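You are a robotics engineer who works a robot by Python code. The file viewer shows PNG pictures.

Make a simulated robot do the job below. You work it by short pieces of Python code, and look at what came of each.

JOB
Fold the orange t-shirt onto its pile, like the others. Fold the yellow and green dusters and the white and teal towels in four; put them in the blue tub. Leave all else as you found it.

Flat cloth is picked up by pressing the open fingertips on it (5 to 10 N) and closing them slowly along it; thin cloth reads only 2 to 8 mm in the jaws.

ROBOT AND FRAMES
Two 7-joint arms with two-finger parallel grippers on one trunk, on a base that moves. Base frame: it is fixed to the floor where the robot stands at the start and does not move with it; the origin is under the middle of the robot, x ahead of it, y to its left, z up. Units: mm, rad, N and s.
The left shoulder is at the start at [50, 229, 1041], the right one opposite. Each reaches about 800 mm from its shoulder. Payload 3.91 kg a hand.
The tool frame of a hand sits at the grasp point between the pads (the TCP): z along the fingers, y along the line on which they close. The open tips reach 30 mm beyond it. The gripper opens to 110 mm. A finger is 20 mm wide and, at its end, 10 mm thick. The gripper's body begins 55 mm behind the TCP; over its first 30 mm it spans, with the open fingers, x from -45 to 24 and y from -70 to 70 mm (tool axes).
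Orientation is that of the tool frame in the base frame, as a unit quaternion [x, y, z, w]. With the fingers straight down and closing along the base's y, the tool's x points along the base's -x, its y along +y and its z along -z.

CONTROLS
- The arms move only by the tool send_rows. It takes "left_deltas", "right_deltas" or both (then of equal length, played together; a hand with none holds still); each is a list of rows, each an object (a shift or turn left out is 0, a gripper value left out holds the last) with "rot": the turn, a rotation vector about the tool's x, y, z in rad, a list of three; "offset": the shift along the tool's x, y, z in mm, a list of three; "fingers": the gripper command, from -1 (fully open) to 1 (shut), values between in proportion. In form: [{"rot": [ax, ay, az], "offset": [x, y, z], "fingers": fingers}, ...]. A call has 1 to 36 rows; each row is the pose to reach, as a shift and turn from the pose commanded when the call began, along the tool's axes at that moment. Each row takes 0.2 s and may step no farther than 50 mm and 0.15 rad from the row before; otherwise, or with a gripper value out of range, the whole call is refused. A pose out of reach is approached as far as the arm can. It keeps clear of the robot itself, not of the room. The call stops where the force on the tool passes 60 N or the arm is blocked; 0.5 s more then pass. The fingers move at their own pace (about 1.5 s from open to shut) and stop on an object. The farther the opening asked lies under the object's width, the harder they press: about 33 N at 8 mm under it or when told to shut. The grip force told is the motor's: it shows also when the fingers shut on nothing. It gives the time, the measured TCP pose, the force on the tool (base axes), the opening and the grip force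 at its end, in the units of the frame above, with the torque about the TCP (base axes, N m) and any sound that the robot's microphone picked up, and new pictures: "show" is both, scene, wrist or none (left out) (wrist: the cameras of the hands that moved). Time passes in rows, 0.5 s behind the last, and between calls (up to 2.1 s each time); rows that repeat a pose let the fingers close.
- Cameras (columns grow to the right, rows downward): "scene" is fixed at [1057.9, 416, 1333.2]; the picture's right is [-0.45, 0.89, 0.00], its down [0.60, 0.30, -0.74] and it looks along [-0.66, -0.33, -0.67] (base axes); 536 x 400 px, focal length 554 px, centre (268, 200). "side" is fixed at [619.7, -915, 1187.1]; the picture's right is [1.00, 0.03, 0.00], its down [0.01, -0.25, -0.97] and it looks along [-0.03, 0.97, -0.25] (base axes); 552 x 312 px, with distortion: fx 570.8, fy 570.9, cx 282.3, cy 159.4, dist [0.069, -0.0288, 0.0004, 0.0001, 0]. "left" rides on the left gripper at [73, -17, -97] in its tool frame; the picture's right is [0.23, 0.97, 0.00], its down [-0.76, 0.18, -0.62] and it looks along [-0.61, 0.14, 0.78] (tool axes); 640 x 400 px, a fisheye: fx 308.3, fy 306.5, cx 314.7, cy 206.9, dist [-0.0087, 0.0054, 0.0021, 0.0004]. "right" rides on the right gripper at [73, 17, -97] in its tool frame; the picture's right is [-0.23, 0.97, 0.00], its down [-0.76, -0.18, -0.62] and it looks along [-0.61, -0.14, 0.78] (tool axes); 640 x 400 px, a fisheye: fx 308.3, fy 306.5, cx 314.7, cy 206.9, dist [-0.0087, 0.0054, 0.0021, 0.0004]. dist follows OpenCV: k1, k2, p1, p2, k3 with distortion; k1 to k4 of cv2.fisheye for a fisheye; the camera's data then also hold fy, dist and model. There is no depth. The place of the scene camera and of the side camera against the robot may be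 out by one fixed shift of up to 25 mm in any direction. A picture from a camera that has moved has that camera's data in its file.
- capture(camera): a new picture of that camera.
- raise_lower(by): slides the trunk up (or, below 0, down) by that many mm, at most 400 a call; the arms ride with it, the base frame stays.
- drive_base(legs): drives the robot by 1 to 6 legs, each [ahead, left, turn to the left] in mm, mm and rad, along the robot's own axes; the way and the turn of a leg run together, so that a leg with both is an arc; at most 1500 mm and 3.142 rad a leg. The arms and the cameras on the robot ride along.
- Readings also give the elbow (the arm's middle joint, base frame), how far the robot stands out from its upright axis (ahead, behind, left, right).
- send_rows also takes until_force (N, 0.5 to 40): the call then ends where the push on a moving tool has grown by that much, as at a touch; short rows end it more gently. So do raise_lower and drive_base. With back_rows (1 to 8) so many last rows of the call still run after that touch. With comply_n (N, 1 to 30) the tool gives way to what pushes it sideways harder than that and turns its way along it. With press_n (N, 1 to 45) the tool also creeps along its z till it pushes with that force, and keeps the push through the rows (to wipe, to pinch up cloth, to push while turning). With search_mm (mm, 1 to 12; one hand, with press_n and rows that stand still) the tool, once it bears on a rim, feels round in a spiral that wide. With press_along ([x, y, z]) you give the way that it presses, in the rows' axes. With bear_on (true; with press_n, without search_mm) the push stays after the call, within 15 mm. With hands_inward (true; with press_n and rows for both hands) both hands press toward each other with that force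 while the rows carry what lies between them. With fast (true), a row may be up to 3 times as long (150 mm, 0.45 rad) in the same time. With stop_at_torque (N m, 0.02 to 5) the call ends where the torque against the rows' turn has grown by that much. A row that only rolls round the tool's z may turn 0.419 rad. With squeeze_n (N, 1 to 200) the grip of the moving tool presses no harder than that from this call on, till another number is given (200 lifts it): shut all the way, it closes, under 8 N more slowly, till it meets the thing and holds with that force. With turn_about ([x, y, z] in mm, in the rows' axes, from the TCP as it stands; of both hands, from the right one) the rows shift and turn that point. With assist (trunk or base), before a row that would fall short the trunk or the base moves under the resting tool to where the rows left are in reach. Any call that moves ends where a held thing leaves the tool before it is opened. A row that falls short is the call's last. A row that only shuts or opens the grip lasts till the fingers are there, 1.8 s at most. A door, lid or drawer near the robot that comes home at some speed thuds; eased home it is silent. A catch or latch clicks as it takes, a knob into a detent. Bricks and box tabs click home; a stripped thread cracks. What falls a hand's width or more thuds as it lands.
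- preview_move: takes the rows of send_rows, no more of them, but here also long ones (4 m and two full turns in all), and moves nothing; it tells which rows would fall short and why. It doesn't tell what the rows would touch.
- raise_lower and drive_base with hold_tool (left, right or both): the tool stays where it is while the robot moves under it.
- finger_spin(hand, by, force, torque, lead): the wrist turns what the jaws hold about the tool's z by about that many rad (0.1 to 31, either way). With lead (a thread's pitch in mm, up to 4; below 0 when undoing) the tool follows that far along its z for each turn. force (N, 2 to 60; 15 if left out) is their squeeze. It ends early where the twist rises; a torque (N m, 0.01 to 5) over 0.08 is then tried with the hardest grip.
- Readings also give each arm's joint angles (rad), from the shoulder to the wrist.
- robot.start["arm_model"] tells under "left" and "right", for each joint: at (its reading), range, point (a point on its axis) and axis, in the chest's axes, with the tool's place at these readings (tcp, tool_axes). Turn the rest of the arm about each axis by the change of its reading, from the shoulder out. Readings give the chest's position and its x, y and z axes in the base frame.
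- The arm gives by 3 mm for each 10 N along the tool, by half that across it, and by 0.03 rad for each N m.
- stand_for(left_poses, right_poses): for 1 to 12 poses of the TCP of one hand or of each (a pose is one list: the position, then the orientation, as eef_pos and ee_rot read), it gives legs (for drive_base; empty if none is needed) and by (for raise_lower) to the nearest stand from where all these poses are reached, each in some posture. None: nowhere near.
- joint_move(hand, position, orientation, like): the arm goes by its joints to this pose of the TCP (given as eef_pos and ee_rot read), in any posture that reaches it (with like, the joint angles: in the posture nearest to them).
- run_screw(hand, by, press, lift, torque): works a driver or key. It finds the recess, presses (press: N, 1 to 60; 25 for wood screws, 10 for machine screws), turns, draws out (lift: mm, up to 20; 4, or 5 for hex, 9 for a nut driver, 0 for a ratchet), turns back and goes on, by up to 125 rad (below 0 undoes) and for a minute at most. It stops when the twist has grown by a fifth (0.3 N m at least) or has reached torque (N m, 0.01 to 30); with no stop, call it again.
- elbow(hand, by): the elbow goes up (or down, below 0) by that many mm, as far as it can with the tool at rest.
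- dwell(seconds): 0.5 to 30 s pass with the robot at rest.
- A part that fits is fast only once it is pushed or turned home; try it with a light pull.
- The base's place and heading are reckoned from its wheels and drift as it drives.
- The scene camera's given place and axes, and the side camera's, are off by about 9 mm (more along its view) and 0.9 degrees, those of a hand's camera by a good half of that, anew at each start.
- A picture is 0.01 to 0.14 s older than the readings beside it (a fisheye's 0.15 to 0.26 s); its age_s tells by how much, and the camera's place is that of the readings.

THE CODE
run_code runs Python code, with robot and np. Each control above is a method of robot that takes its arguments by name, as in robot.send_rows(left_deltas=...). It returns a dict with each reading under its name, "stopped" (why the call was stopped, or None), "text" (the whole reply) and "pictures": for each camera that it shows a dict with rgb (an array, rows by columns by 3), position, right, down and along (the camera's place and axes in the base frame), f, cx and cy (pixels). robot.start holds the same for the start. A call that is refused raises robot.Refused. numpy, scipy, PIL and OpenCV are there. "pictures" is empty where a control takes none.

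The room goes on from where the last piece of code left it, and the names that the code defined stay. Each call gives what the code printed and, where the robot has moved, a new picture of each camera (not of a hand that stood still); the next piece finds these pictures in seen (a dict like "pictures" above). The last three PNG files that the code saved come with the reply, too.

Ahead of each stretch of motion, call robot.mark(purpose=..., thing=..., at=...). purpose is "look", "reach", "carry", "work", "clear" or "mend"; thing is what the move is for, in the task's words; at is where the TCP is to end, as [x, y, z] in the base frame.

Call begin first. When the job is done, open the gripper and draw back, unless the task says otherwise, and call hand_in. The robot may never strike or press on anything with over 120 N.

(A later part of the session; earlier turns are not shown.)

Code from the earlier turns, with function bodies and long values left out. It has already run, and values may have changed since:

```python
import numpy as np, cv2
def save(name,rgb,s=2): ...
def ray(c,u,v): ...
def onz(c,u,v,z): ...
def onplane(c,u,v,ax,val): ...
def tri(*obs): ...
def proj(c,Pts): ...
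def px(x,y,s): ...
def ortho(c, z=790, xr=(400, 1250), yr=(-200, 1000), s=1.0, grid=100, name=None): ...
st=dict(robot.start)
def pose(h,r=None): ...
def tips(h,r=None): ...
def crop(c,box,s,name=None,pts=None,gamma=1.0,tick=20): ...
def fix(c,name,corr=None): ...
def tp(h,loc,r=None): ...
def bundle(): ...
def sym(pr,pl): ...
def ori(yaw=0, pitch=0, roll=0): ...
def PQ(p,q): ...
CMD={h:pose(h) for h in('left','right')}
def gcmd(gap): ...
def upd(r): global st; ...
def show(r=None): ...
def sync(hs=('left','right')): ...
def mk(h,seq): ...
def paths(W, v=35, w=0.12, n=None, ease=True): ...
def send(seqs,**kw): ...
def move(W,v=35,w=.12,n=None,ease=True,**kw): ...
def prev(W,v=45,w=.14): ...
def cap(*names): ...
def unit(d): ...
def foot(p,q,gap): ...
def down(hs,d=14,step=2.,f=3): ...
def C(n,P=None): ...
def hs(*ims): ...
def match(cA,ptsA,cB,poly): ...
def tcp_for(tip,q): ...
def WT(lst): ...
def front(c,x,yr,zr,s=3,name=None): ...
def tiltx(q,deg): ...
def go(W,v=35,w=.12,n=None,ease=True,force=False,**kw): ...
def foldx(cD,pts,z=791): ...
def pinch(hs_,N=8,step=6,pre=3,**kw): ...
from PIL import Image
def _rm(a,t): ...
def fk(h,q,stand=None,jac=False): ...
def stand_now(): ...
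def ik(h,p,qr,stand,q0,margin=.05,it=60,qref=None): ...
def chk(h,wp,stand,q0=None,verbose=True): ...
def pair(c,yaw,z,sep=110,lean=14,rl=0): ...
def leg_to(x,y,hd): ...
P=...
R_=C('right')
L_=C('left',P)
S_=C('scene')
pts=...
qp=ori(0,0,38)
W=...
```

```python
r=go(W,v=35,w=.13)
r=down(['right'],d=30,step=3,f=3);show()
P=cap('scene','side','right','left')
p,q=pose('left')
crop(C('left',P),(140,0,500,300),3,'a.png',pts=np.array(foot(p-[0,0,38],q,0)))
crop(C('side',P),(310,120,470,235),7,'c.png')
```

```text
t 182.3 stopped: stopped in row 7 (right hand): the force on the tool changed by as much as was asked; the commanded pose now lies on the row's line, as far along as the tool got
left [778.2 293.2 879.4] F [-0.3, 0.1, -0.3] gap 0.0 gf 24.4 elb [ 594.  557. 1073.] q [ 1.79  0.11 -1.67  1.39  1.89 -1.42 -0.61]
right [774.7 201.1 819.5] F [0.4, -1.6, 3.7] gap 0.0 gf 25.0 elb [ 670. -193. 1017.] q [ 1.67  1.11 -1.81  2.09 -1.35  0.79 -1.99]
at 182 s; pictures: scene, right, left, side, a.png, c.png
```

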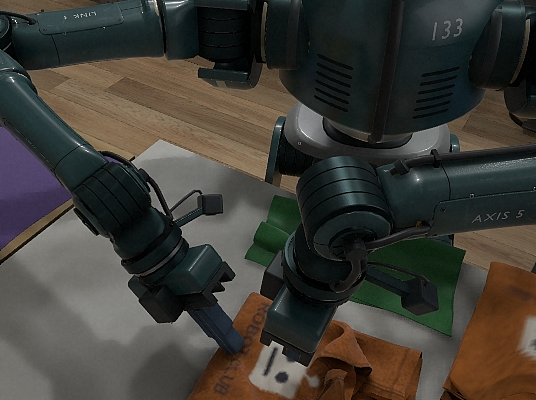

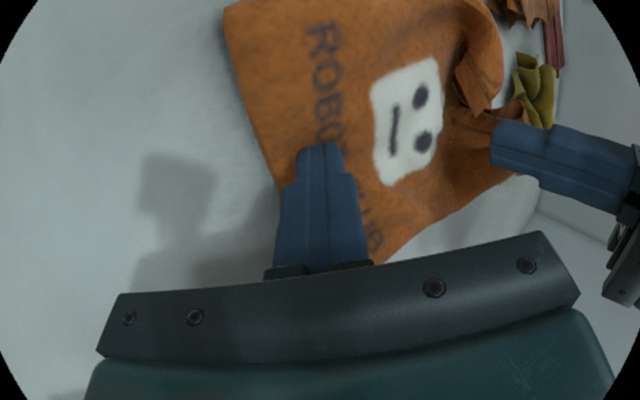

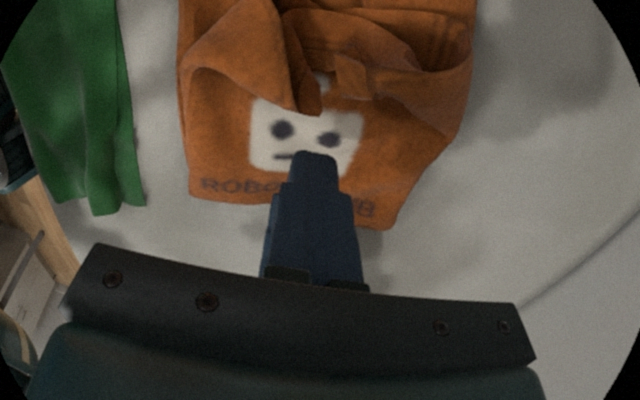

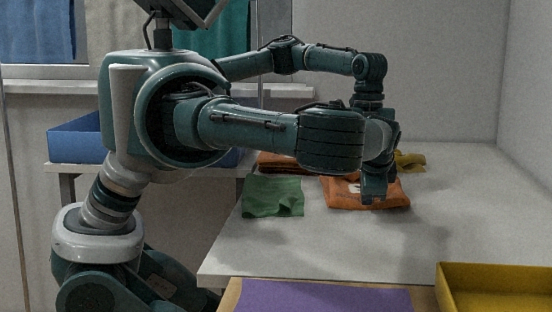

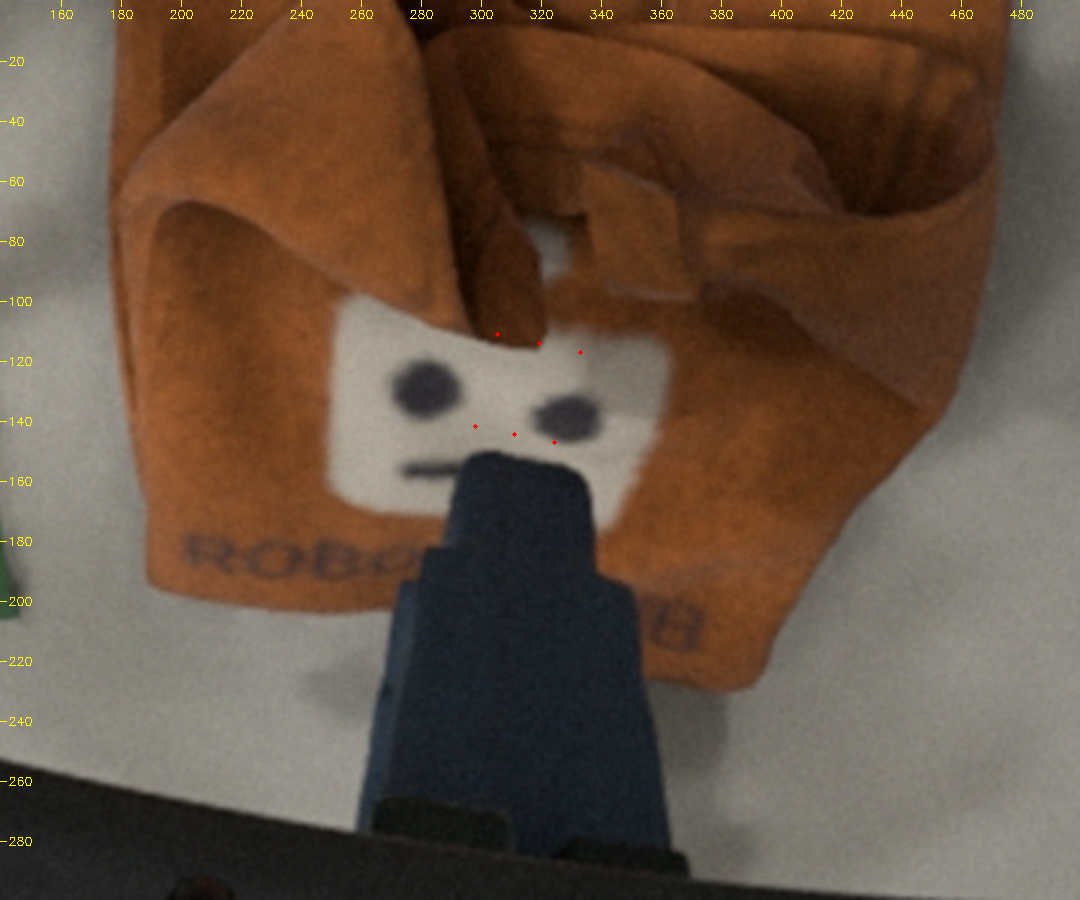

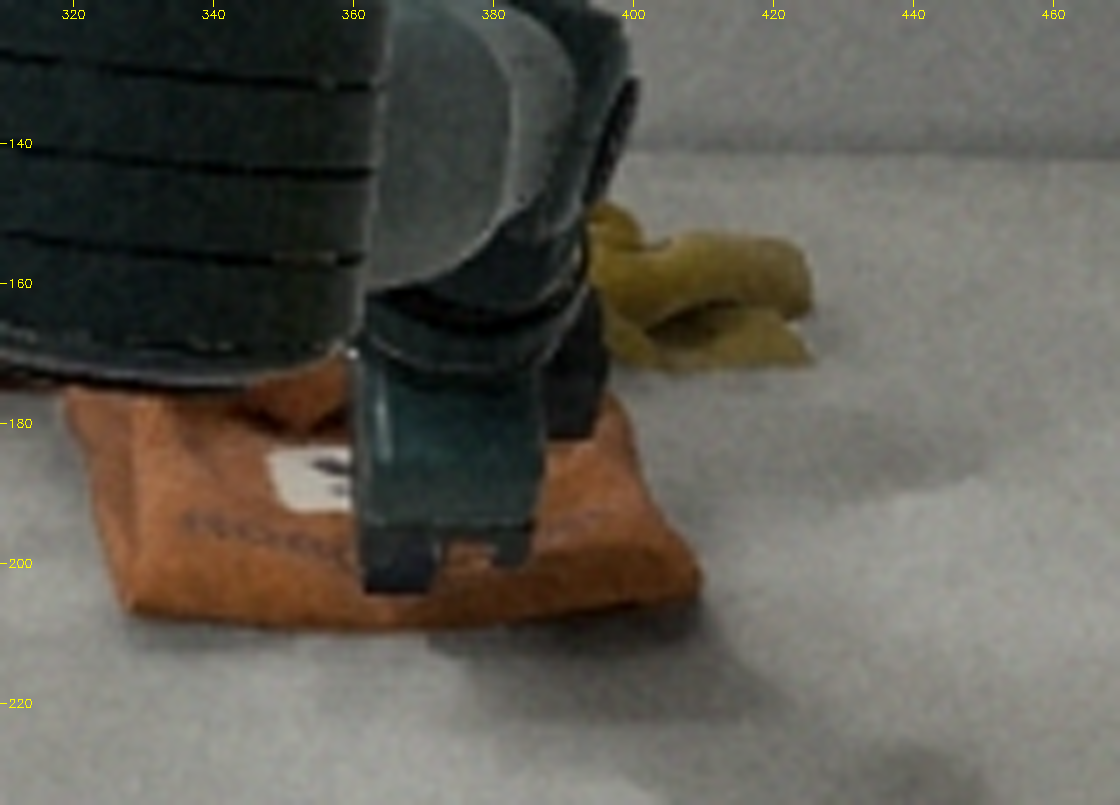

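```python
robot.mark(purpose='work',thing='orange t-shirt',at=[772,415,838])
W={'left':WT([((778,286,820),ori(-90,6,0),1),((777,296,810),ori(-90,5,0),gcmd(2)),((776,322,810),ori(-90,6,0),gcmd(30)),((773,352,809),ori(-90,12,0),gcmd(75)),((770,385,808),ori(-90,18,0),gcmd(105)),((769,408,808),ori(-90,20,0),gcmd(108))])}
r=go(W,v=10,w=.09);show()
P=cap('scene','side','right','left')
crop(C('left',P),(100,0,540,300),2.5,'a.png')
crop(C('right',P),(300,0,600,220),3.5,'b.png')
crop(C('scene',P),(220,280,440,400),5,'c.png')
```

```text
t 186.5 stopped: None
left [767.9 417.5 835.8] F [0.4, -0.2, -0.1] gap 108.2 gf 0.1 elb [ 533.  668. 1028.] q [ 1.66  0.52 -1.66  1.56  1.92 -1.3  -0.88]
right [774.1 200.4 819.6] F [0.8, -1.2, 3.3] gap 0.0 gf 25.3 elb [ 669. -194. 1016.] q [ 1.67  1.11 -1.81  2.09 -1.35  0.8  -1.99]
at 187 s; pictures: scene, left, side, a.png, b.png, c.png
```

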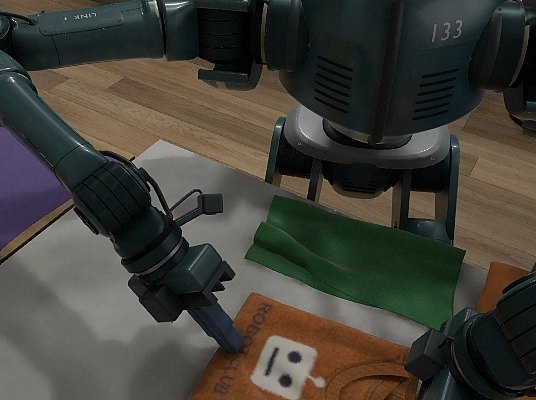

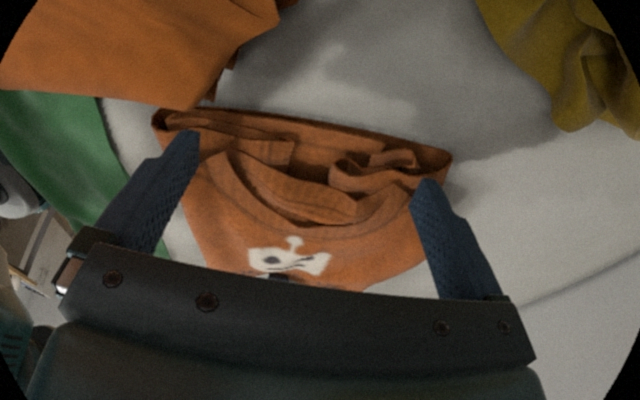

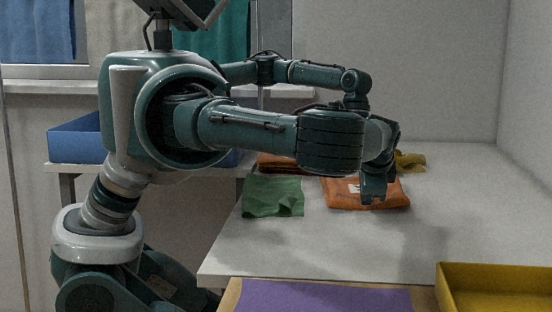

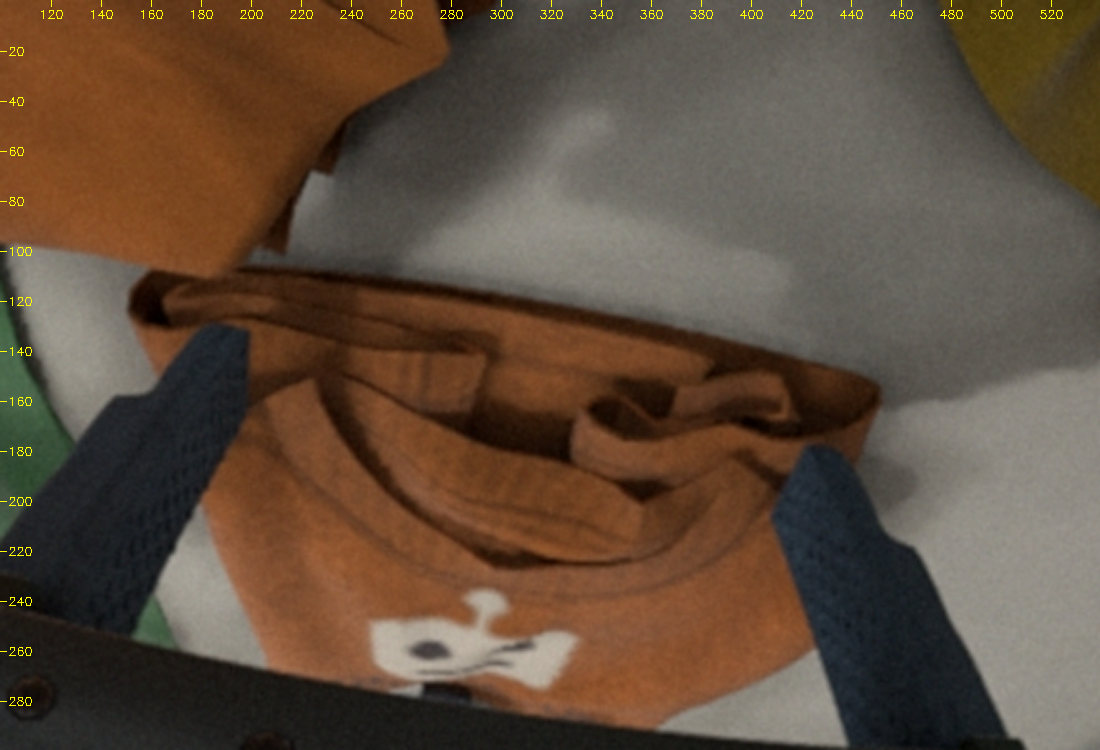

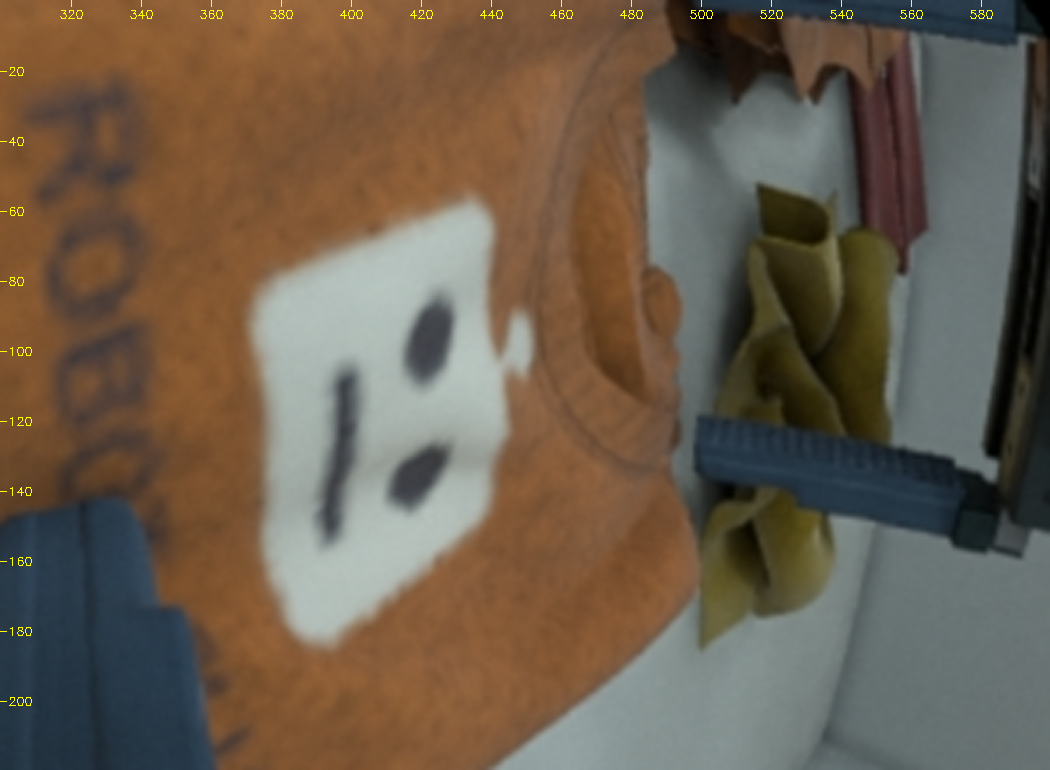

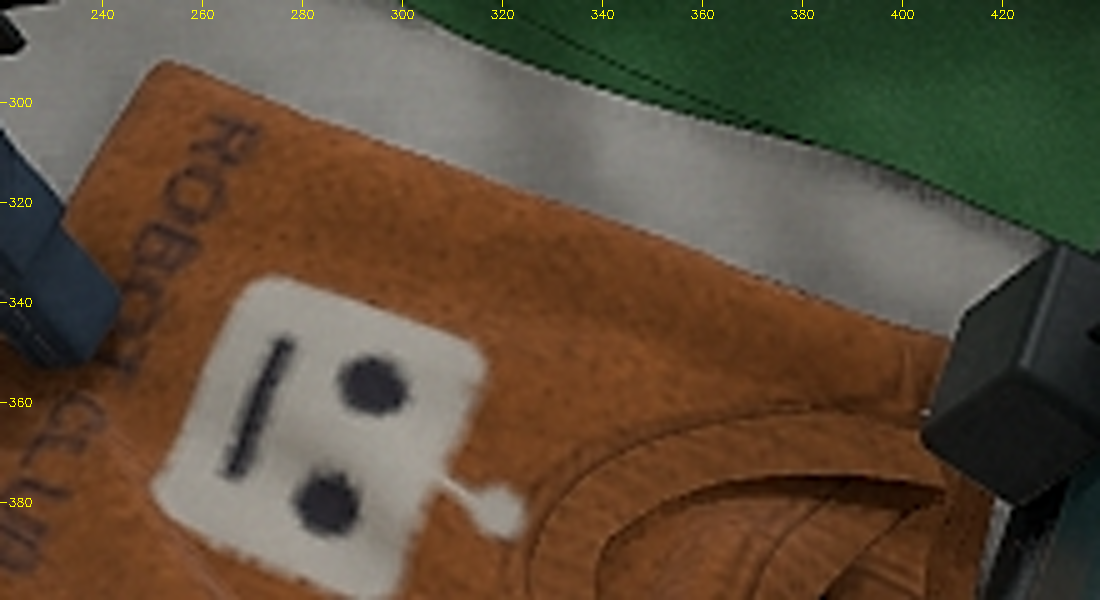

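```python
R_=C('right',P);L_=C('left',P);S_=C('scene',P);D_=C('side',P)
pts={'near collar pt':[(L_,226,152),(S_,409,378),(R_,491,17)],
'far collar pt':[(L_,395,183),(R_,494,120)],
'far shoulder':[(L_,421,196),(R_,499,165)],
'eye1':[(R_,422,97),(S_,294,356.5),(L_,271.5,260)],
'neck front':[(S_,339,393),(L_,300,227),(R_,465,85)]}
for k,v in pts.items(): print(k,tri(*v))
print('hem',[onz(L_,u,v,787).round() for u,v in [(152,120),(300,122),(452,158)]])
a=ortho(L_,z=803,xr=(640,900),yr=(170,470),s=2,grid=20)
b=ortho(S_,z=803,xr=(640,900),yr=(170,470),s=2,grid=20)
c=ortho(R_,z=803,xr=(640,900),yr=(170,470),s=2,grid=20)
Image.fromarray(hs(a,b,c)).save('a.png')
```

```text
near collar pt (array([726.1, 403.1, 803.1]), [1.9, 0.9, 2.7])
far collar pt (array([817.2, 401.1, 802.6]), [4.2, 4.2])
far shoulder (array([846. , 389.4, 808.3]), [15.2, 15.2])
eye1 (array([760.5, 284.5, 808.8]), [1.5, 0.3, 1.4])
neck front (array([773.3, 343.4, 804.3]), [1.9, 0.8, 1.3])
hem [array([675., 401., 787.]), array([757., 418., 787.]), array([843., 419., 787.])]
at 187 s; pictures: a.png
```

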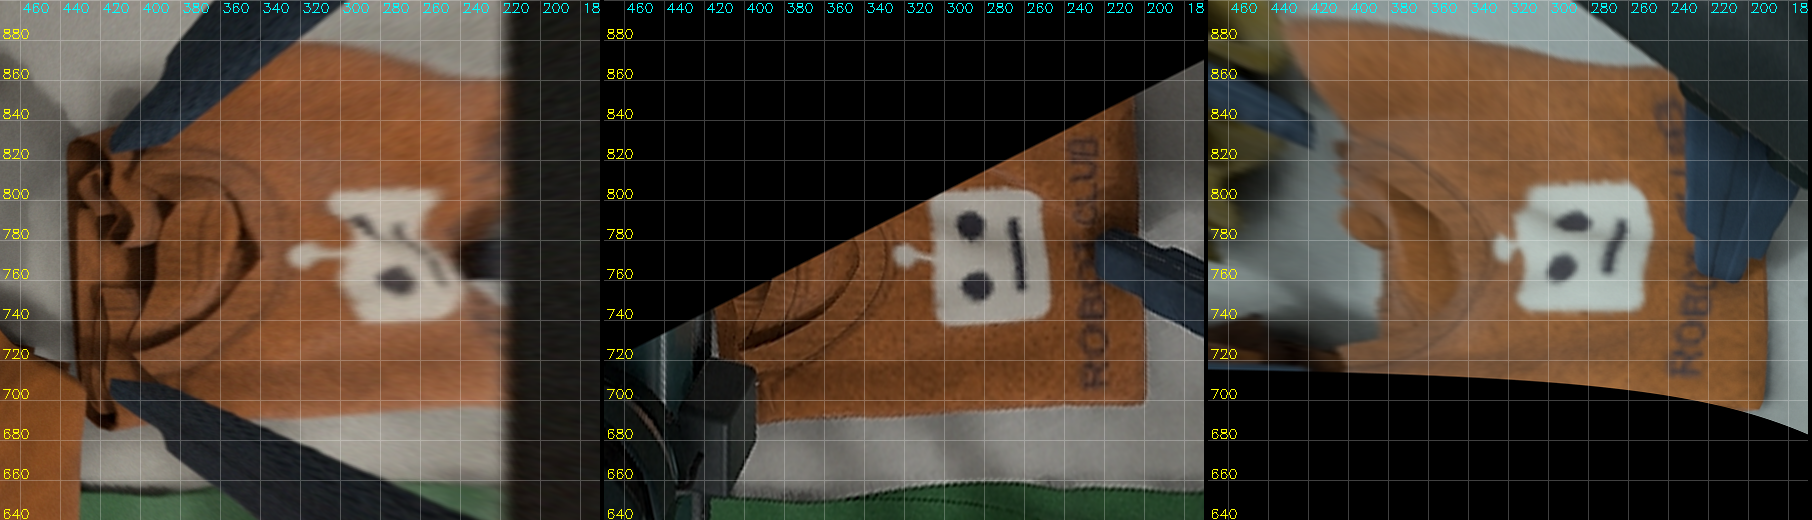

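```python
robot.mark(purpose='reach',thing='orange t-shirt',at=[713,347,847])
ql=ori(0,14,-1.5);qr=ori(0,-22,0)
W={'left':WT([((765,410,830),ori(-80,18,0),gcmd(100)),((738,392,850),ori(-42,16,0),gcmd(80)),((720,352,846),ori(-4,15,-1),gcmd(64)),((720,347,822),ql,gcmd(64))]),
   'right':WT([((776,220,822),ori(0,-3,32),1),((792,270,848),ori(0,-14,16),gcmd(30)),((809,340,846),ori(0,-22,1),gcmd(64)),((808,347,822),qr,gcmd(64))])}
r=go(W,v=30,w=.12)
if r:
    show()
    P=cap('scene','side','right','left')
    p,q=pose('left');a=crop(C('left',P),(140,0,500,300),2,pts=np.array(foot(p-[0,0,22],q,64)))
    p,q=pose('right');b=crop(C('right',P),(140,0,500,300),2,pts=np.array(foot(p-[0,0,22],q,64)))
    Image.fromarray(hs(a,b)).save('a.png')
    crop(C('side',P),(280,80,470,235),5,'c.png')
```

```text
t 190.0 stopped: None
left [712.  346.7 851.5] F [0.3, -0.1, 0.2] gap 64.3 gf 0.0 elb [ 552.  620. 1106.] q [ 1.93  0.34 -1.84  1.95  1.61 -1.22  1.3 ]
right [818.3 345.6 850.1] F [0.1, -0.9, 0.4] gap 63.7 gf 0.0 elb [ 743.   85. 1049.] q [ 1.72  0.14 -1.81  0.99 -0.98  1.65 -2.02]
at 190 s; pictures: scene, right, left, side, a.png, c.png
```

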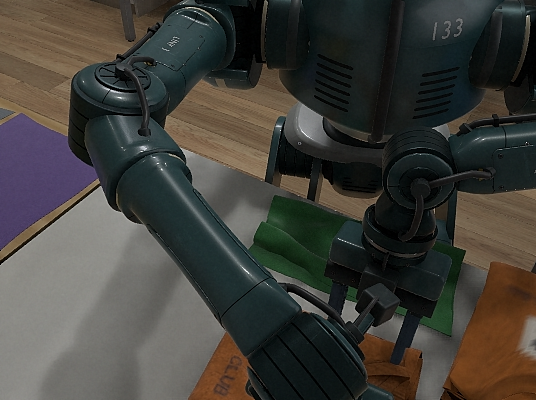

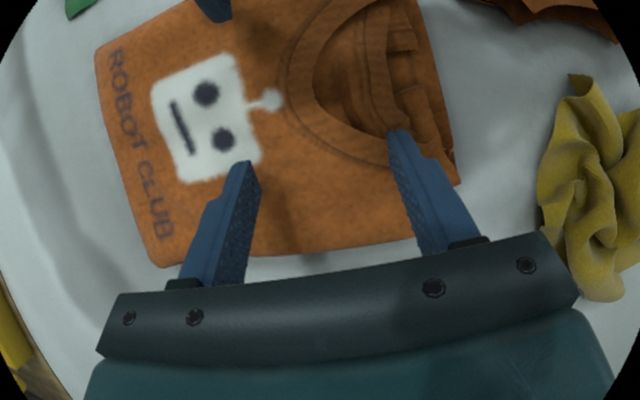

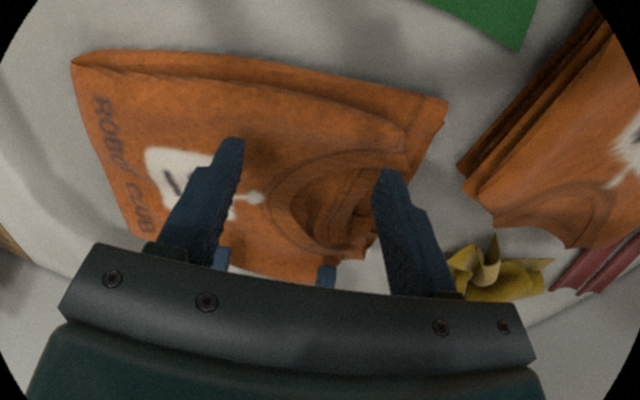

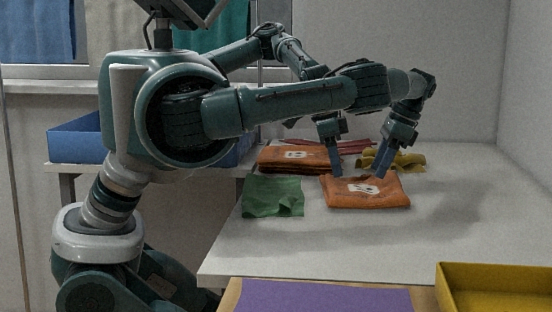

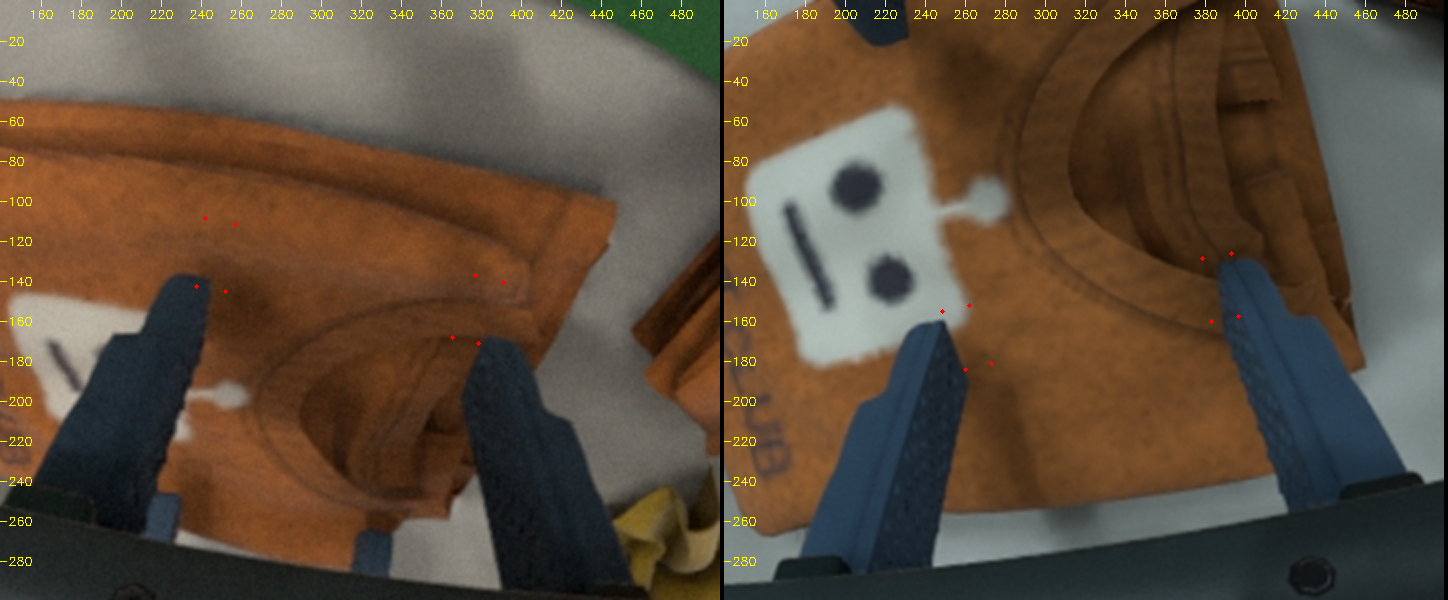

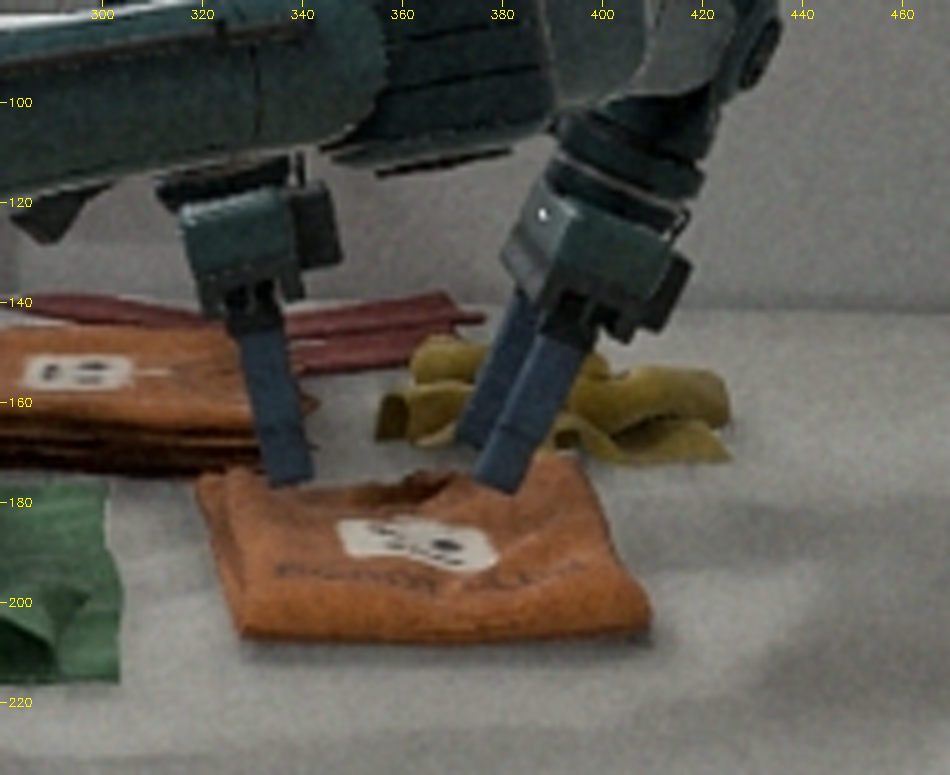

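```python
T0={h:np.array(st[h+'_wrist_torque']) for h in('left','right')};F0={h:np.array(st[h+'_contact_force']) for h in('left','right')}
def bal(hs_=('left','right')):
    for h in hs_:
        T=np.array(st[h+'_wrist_torque'])-T0[h];F=np.array(st[h+'_contact_force'])-F0[h];q=pose(h)[1]
        Tt=q.inv().apply(T);Ft=q.inv().apply(F)
        # contact at (x,y,30) in tool frame: Tx = y*Fz - z*Fy
        print(h,'F',F.round(1),'load at tool y=%.0f mm'%((Tt[0]*1000+30*Ft[1])/Ft[2]),'tip z %.1f'%((pose(h)[0]+30*q.apply([0,0,1]))[2]))
ds=(6,12,16,19,21,23,25,27,29)
seqs={'left':[(CMD['left'][0]+[0,0,-d],CMD['left'][1],None) for d in ds],
      'right':[(CMD['right'][0]+[min(5,d/3),0,-d],CMD['right'][1],None) for d in ds]}
r=send(seqs,until_force=3);show()
r=send({h:[(CMD[h][0],CMD[h][1],None)]*4 for h in('left','right')},press_n=9,bear_on=True);show();bal()
```

```text
t 192.6 stopped: stopped in row 9 (right hand): the force on the tool changed by as much as was asked; the commanded pose now lies on the row's line, as far along as the tool got
left [711.8 346.8 824.6] F [0.3, 0.1, 0.9] gap 64.3 gf 0.0 elb [ 558.  620. 1092.] q [ 1.88  0.34 -1.88  1.96  1.54 -1.18  1.33]
right [823.7 346.2 824.5] F [0.3, -0.3, 2.6] gap 63.4 gf 0.2 elb [ 743.   89. 1035.] q [ 1.68  0.13 -1.82  0.96 -1.01  1.62 -2.05]
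t 193.7 stopped: None
left [713.3 346.5 820.8] F [-1.8, 1.0, 8.4] gap 64.0 gf 0.1 elb [ 559.  619. 1089.] q [ 1.87  0.33 -1.88  1.95  1.52 -1.18  1.33]
right [822.4 345.5 822.3] F [1.6, 0.3, 7.3] gap 63.4 gf 0.0 elb [ 744.   88. 1034.] q [ 1.67  0.13 -1.82  0.97 -1.01  1.61 -2.05]
left F [-2.1  1.1  8.2] load at tool y=-12 mm tip z 791.7
right F [1.5 1.2 6.9] load at tool y=-28 mm tip z 794.4
at 194 s; pictures: scene, right, left, side
```

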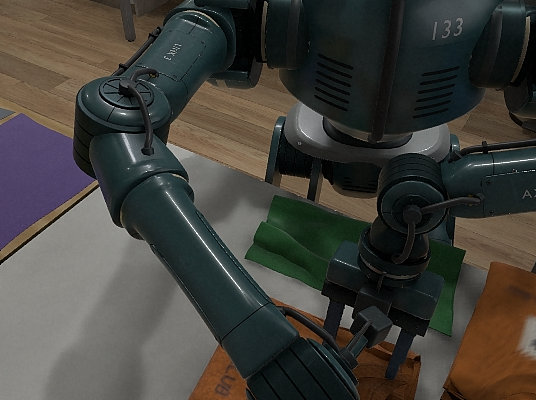

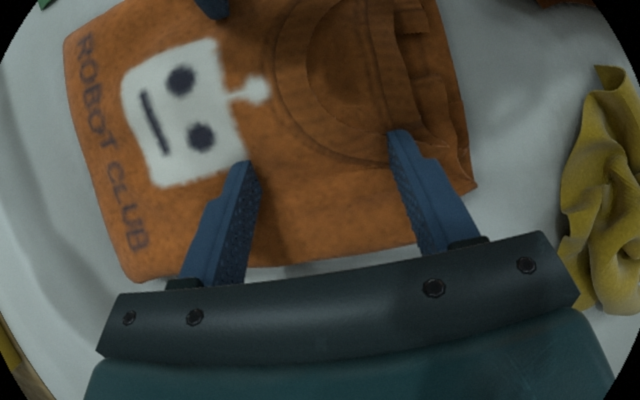

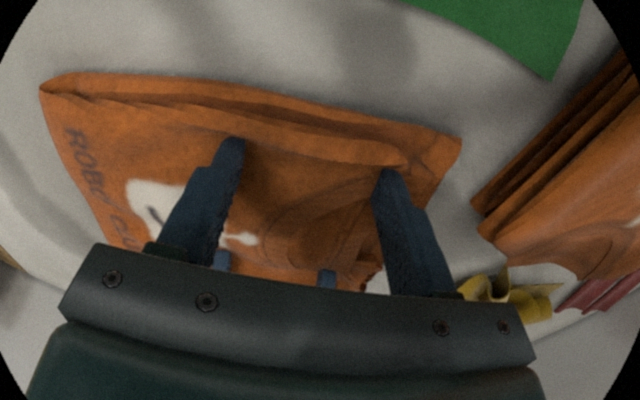

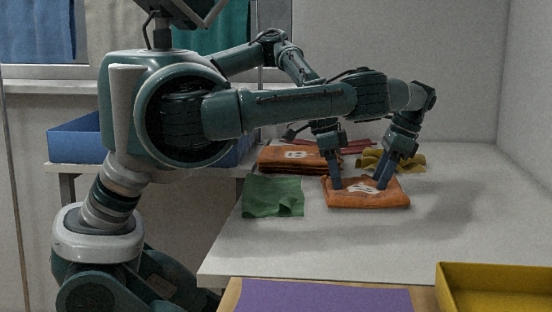

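```python
robot.mark(purpose='work',thing='orange t-shirt',at=[713,347,821])
seqs={'left':[],'right':[]}
base={'left':(14,-1.8),'right':(-22,-1.0)}
for h in seqs:
    p,q=CMD[h];tip0=p+30*q.apply([0,0,1])
    for g in [64,64,57,50,43,36,29,22,15,0,0]:
        th=base[h][1]*min(2,74/(g+10));qq=ori(0,base[h][0],th)
        seqs[h].append((tcp_for(tip0,qq),qq,None if g>63 else (gcmd(g) if g>0 else 1.)))
r=send(seqs,press_n=9);show()
P=cap('scene','side','right','left')
crop(C('side',P),(300,130,440,225),7,'c.png')
```

```text
t 196.6 stopped: None
left [713.5 347.2 822.3] F [1.5, -1.3, 9.4] gap 13.1 gf 33.4 elb [ 555.  627. 1085.] q [ 1.86  0.36 -1.87  1.96  1.52 -1.15  1.32]
right [820.9 346.6 823.2] F [-0.2, -0.8, 10.1] gap 10.9 gf 32.5 elb [ 742.   94. 1034.] q [ 1.67  0.11 -1.82  0.94 -1.01  1.64 -2.04]
at 197 s; pictures: scene, right, left, side, c.png
```

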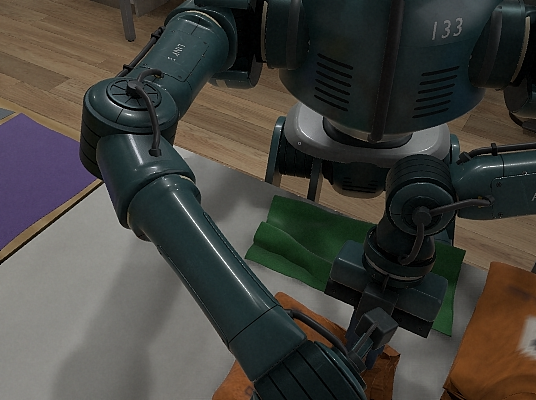

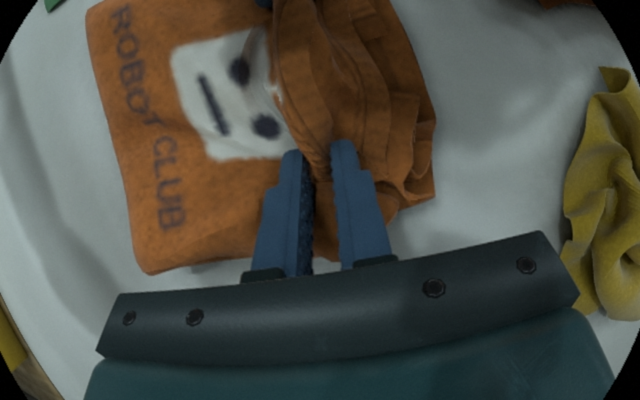

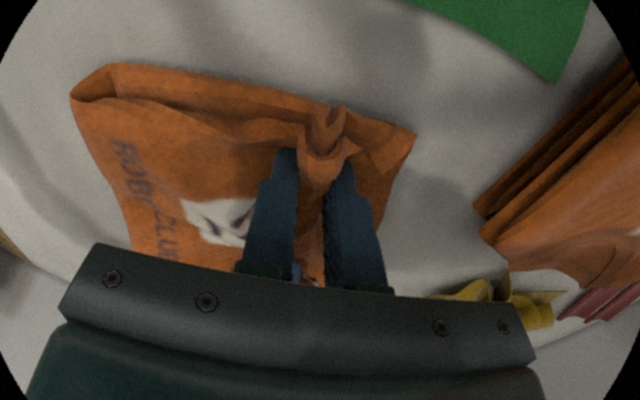

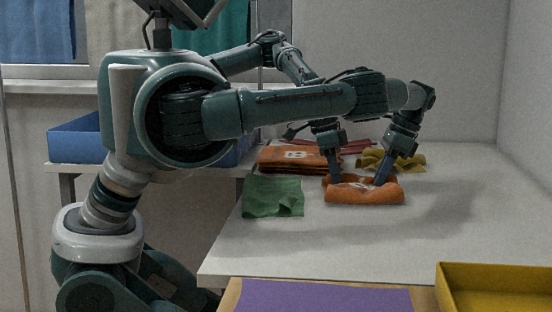

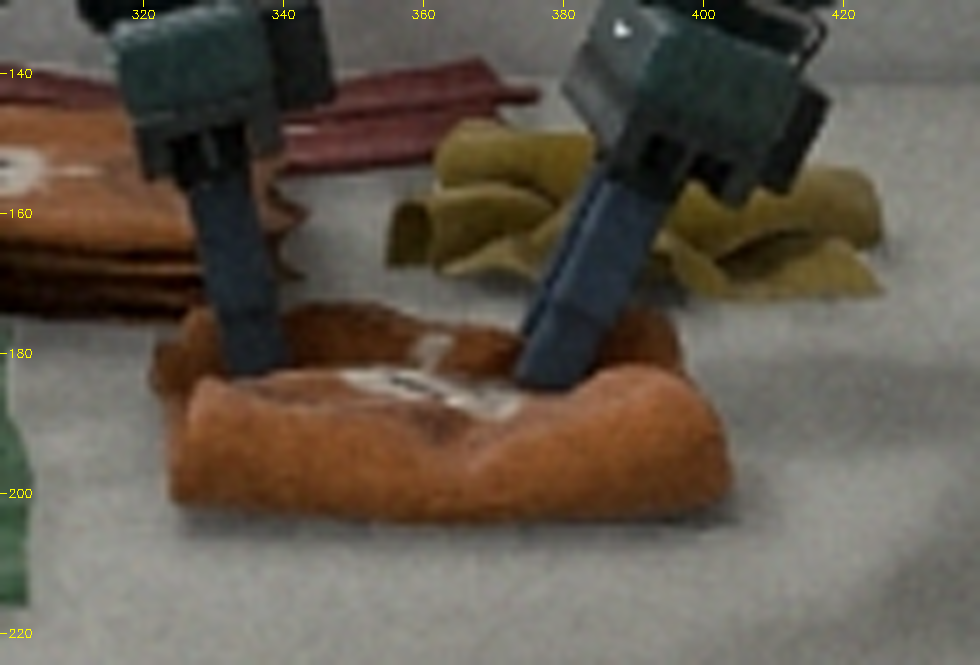

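```python
robot.mark(purpose='carry',thing='orange t-shirt',at=[713,325,960])
def tipof(h): p,q=pose(h);return p+30*q.apply([0,0,1])
tl,tr=tipof('left'),tipof('right');print(tl,tr)
SEP=np.linalg.norm((tr-tl)[:2])
def two(c,psi,roll=0,g=1,sep=None,ll=14,lr=-22):
    d=np.array([np.cos(np.radians(psi)),np.sin(np.radians(psi)),0]);c=np.array(c,float);s=(sep or SEP)/2
    return (c-d*s,ori(psi,ll,roll),g),(c+d*s+[0,0,2],ori(psi,lr,roll),g)
def W2(lst): return {'left':WT([a[0] for a in lst]),'right':WT([a[1] for a in lst])}
c0=(tl+tr)/2
r=go(W2([two([c0[0],345,815],0,-3),two([c0[0]-2,335,870],0,-3),two([c0[0]-10,332,930],-3,-3)]),v=22);show()
P=cap('scene','side','right','left')
crop(C('side',P),(290,90,440,225),7,'c.png')
```

```text
[720.88050619 345.25175841 793.28737373] [809.5897878  345.86894356 795.42330731]
t 198.5 stopped: None
left [703.7 337.7 956.4] F [1.4, 0.2, -0.9] gap 13.1 gf 32.5 elb [ 531.  623. 1144.] q [ 2.06  0.37 -1.65  1.89  1.83 -1.38  1.17]
right [812.7 330.4 957.5] F [-1.3, -0.6, 0.2] gap 10.2 gf 32.9 elb [ 733.   78. 1098.] q [ 1.88  0.15 -1.72  0.96 -0.92  1.86 -1.91]
at 199 s; pictures: scene, right, left, side, c.png
```

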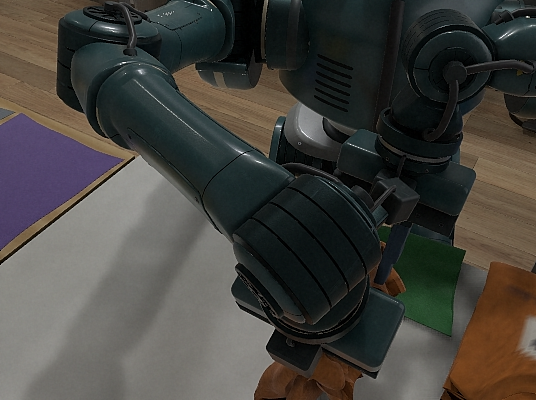

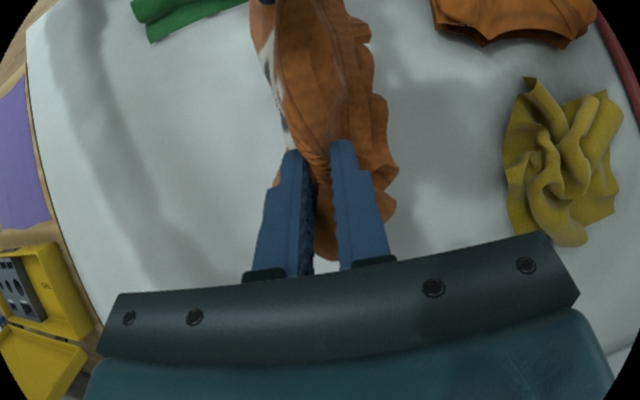

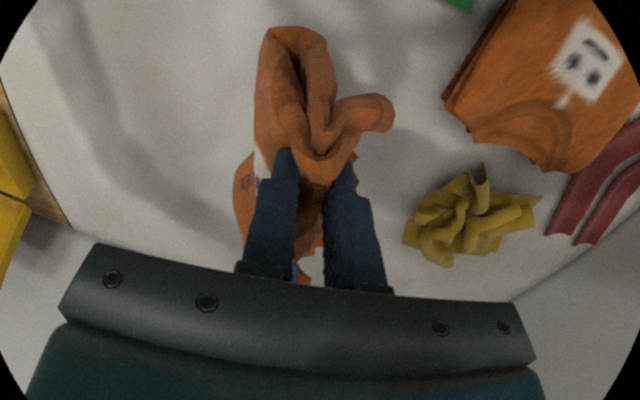

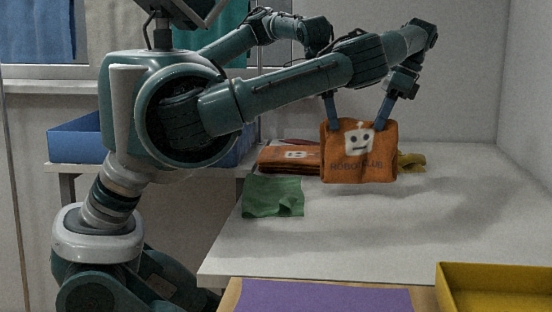

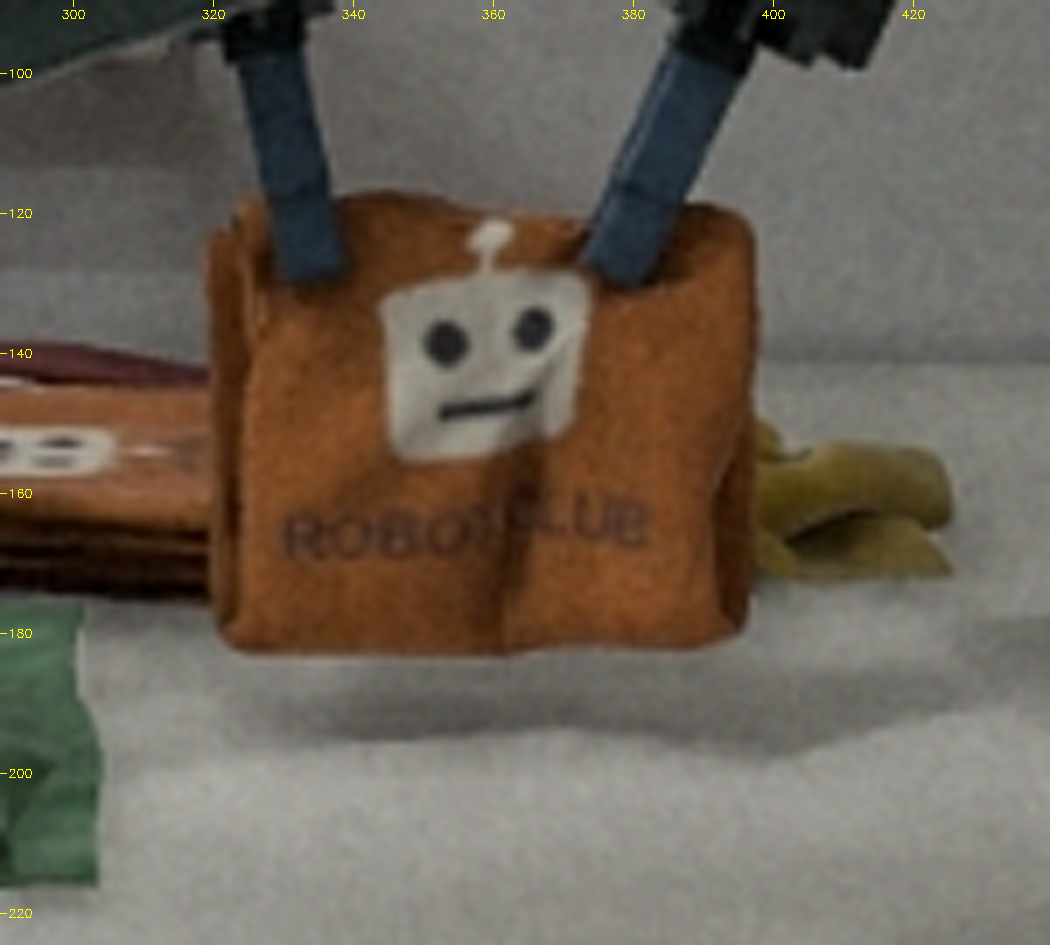

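```python
a=ortho(C('left'),z=818,xr=(480,800),yr=(400,680),s=2,grid=20)
b=ortho(C('scene'),z=818,xr=(480,800),yr=(400,680),s=2,grid=20)
c=ortho(C('right'),z=818,xr=(480,800),yr=(400,680),s=2,grid=20)
Image.fromarray(hs(a,b,c)).save('a.png')
crop(C('side'),(245,135,345,185),10,'b.png')
lst=[two([720,365,958],-18,-6),two([645,455,968],-55,-18),two([580,530,962],-85,-28),two([566,549,940],-92,-30)]
lay=[two([598,548,908],-92,-26),two([626,547,878],-92,-18),two([640,546,856],-92,-8),two([644,546,838],-92,-2)]
W=W2(lst+lay);chk('left',W['left'],stand_now());chk('right',W['right'],stand_now());prev(W)
```

```text
l [672. 384. 987.] err 0 0.00 q [ 2.05  0.6  -1.55  1.99  1.95 -1.43  0.82] elb [ 488.  676. 1131.] wr [ 634.  416. 1170.]
l [623. 502. 996.] err 0 0.00 q [ 1.89  0.95 -1.42  1.88  2.25 -1.71 -0.14] elb [ 415.  740. 1070.] wr [ 643.  573. 1171.]
l [589. 583. 988.] err 0 0.00 q [ 2.19  0.96 -1.94  1.71  2.41 -1.95 -0.9 ] elb [ 390.  736. 1113.] wr [ 671.  636. 1151.]
l [582. 600. 965.] err 0 0.00 q [ 2.23  0.95 -2.08  1.72  2.37 -1.96 -1.08] elb [ 390.  734. 1118.] wr [ 676.  643. 1125.]
l [613. 599. 934.] err 0 0.00 q [ 2.16  0.91 -2.08  1.67  2.3  -1.85 -1.15] elb [ 408.  731. 1112.] wr [ 695.  642. 1100.]
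l [637. 598. 906.] err 0 0.00 q [ 2.11  0.92 -2.07  1.68  2.22 -1.69 -1.19] elb [ 410.  733. 1102.] wr [ 695.  642. 1081.]
l [646. 597. 885.] err 0 0.00 q [ 2.1   1.   -2.07  1.78  2.11 -1.52 -1.2 ] elb [ 391.  743. 1091.] wr [ 673.  642. 1067.]
l [647. 598. 867.] err 0 0.00 q [ 2.09  1.06 -2.07  1.86  2.03 -1.4  -1.21] elb [ 375.  750. 1080.] wr [ 655.  643. 1051.]
r [774. 351. 988.] err 0 0.00 q [ 1.95  0.16 -1.7   1.08 -0.82  1.8  -1.52] elb [ 726.   74. 1119.] wr [ 847.  346. 1163.]
r [684. 414. 996.] err 0 0.00 q [ 2.04  0.09 -1.73  1.25 -0.61  1.53 -0.69] elb [ 711.   93. 1143.] wr [ 769.  387. 1164.]
r [598. 476. 989.] err 0 0.00 q [ 2.11  0.01 -1.77  1.45 -0.49  1.1  -0.06] elb [ 693.  112. 1164.] wr [ 686.  412. 1144.]
r [578. 493. 966.] err 0 0.00 q [ 2.12 -0.03 -1.81  1.51 -0.49  0.94  0.07] elb [ 689.  123. 1164.] wr [ 663.  419. 1119.]
r [608. 492. 935.] err 0 0.00 q [ 2.09 -0.03 -1.88  1.49 -0.55  0.92  0.02] elb [ 695.  124. 1154.] wr [ 683.  418. 1093.]
r [633. 491. 906.] err 0 0.00 q [ 2.11 -0.05 -1.96  1.5  -0.65  0.85  0.  ] elb [ 690.  129. 1157.] wr [ 685.  418. 1074.]
r [642. 490. 886.] err 0 0.00 q [ 2.19 -0.11 -2.05  1.56 -0.75  0.74  0.07] elb [ 672.  141. 1176.] wr [ 664.  418. 1060.]
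r [643. 490. 868.] err 0 0.00 q [ 2.24 -0.17 -2.11  1.61 -0.82  0.64  0.14] elb [ 655.  155. 1187.] wr [ 647.  419. 1044.]
17 rows: every row is in reach
at 200 s; pictures: scene, side, a.png, b.png
```

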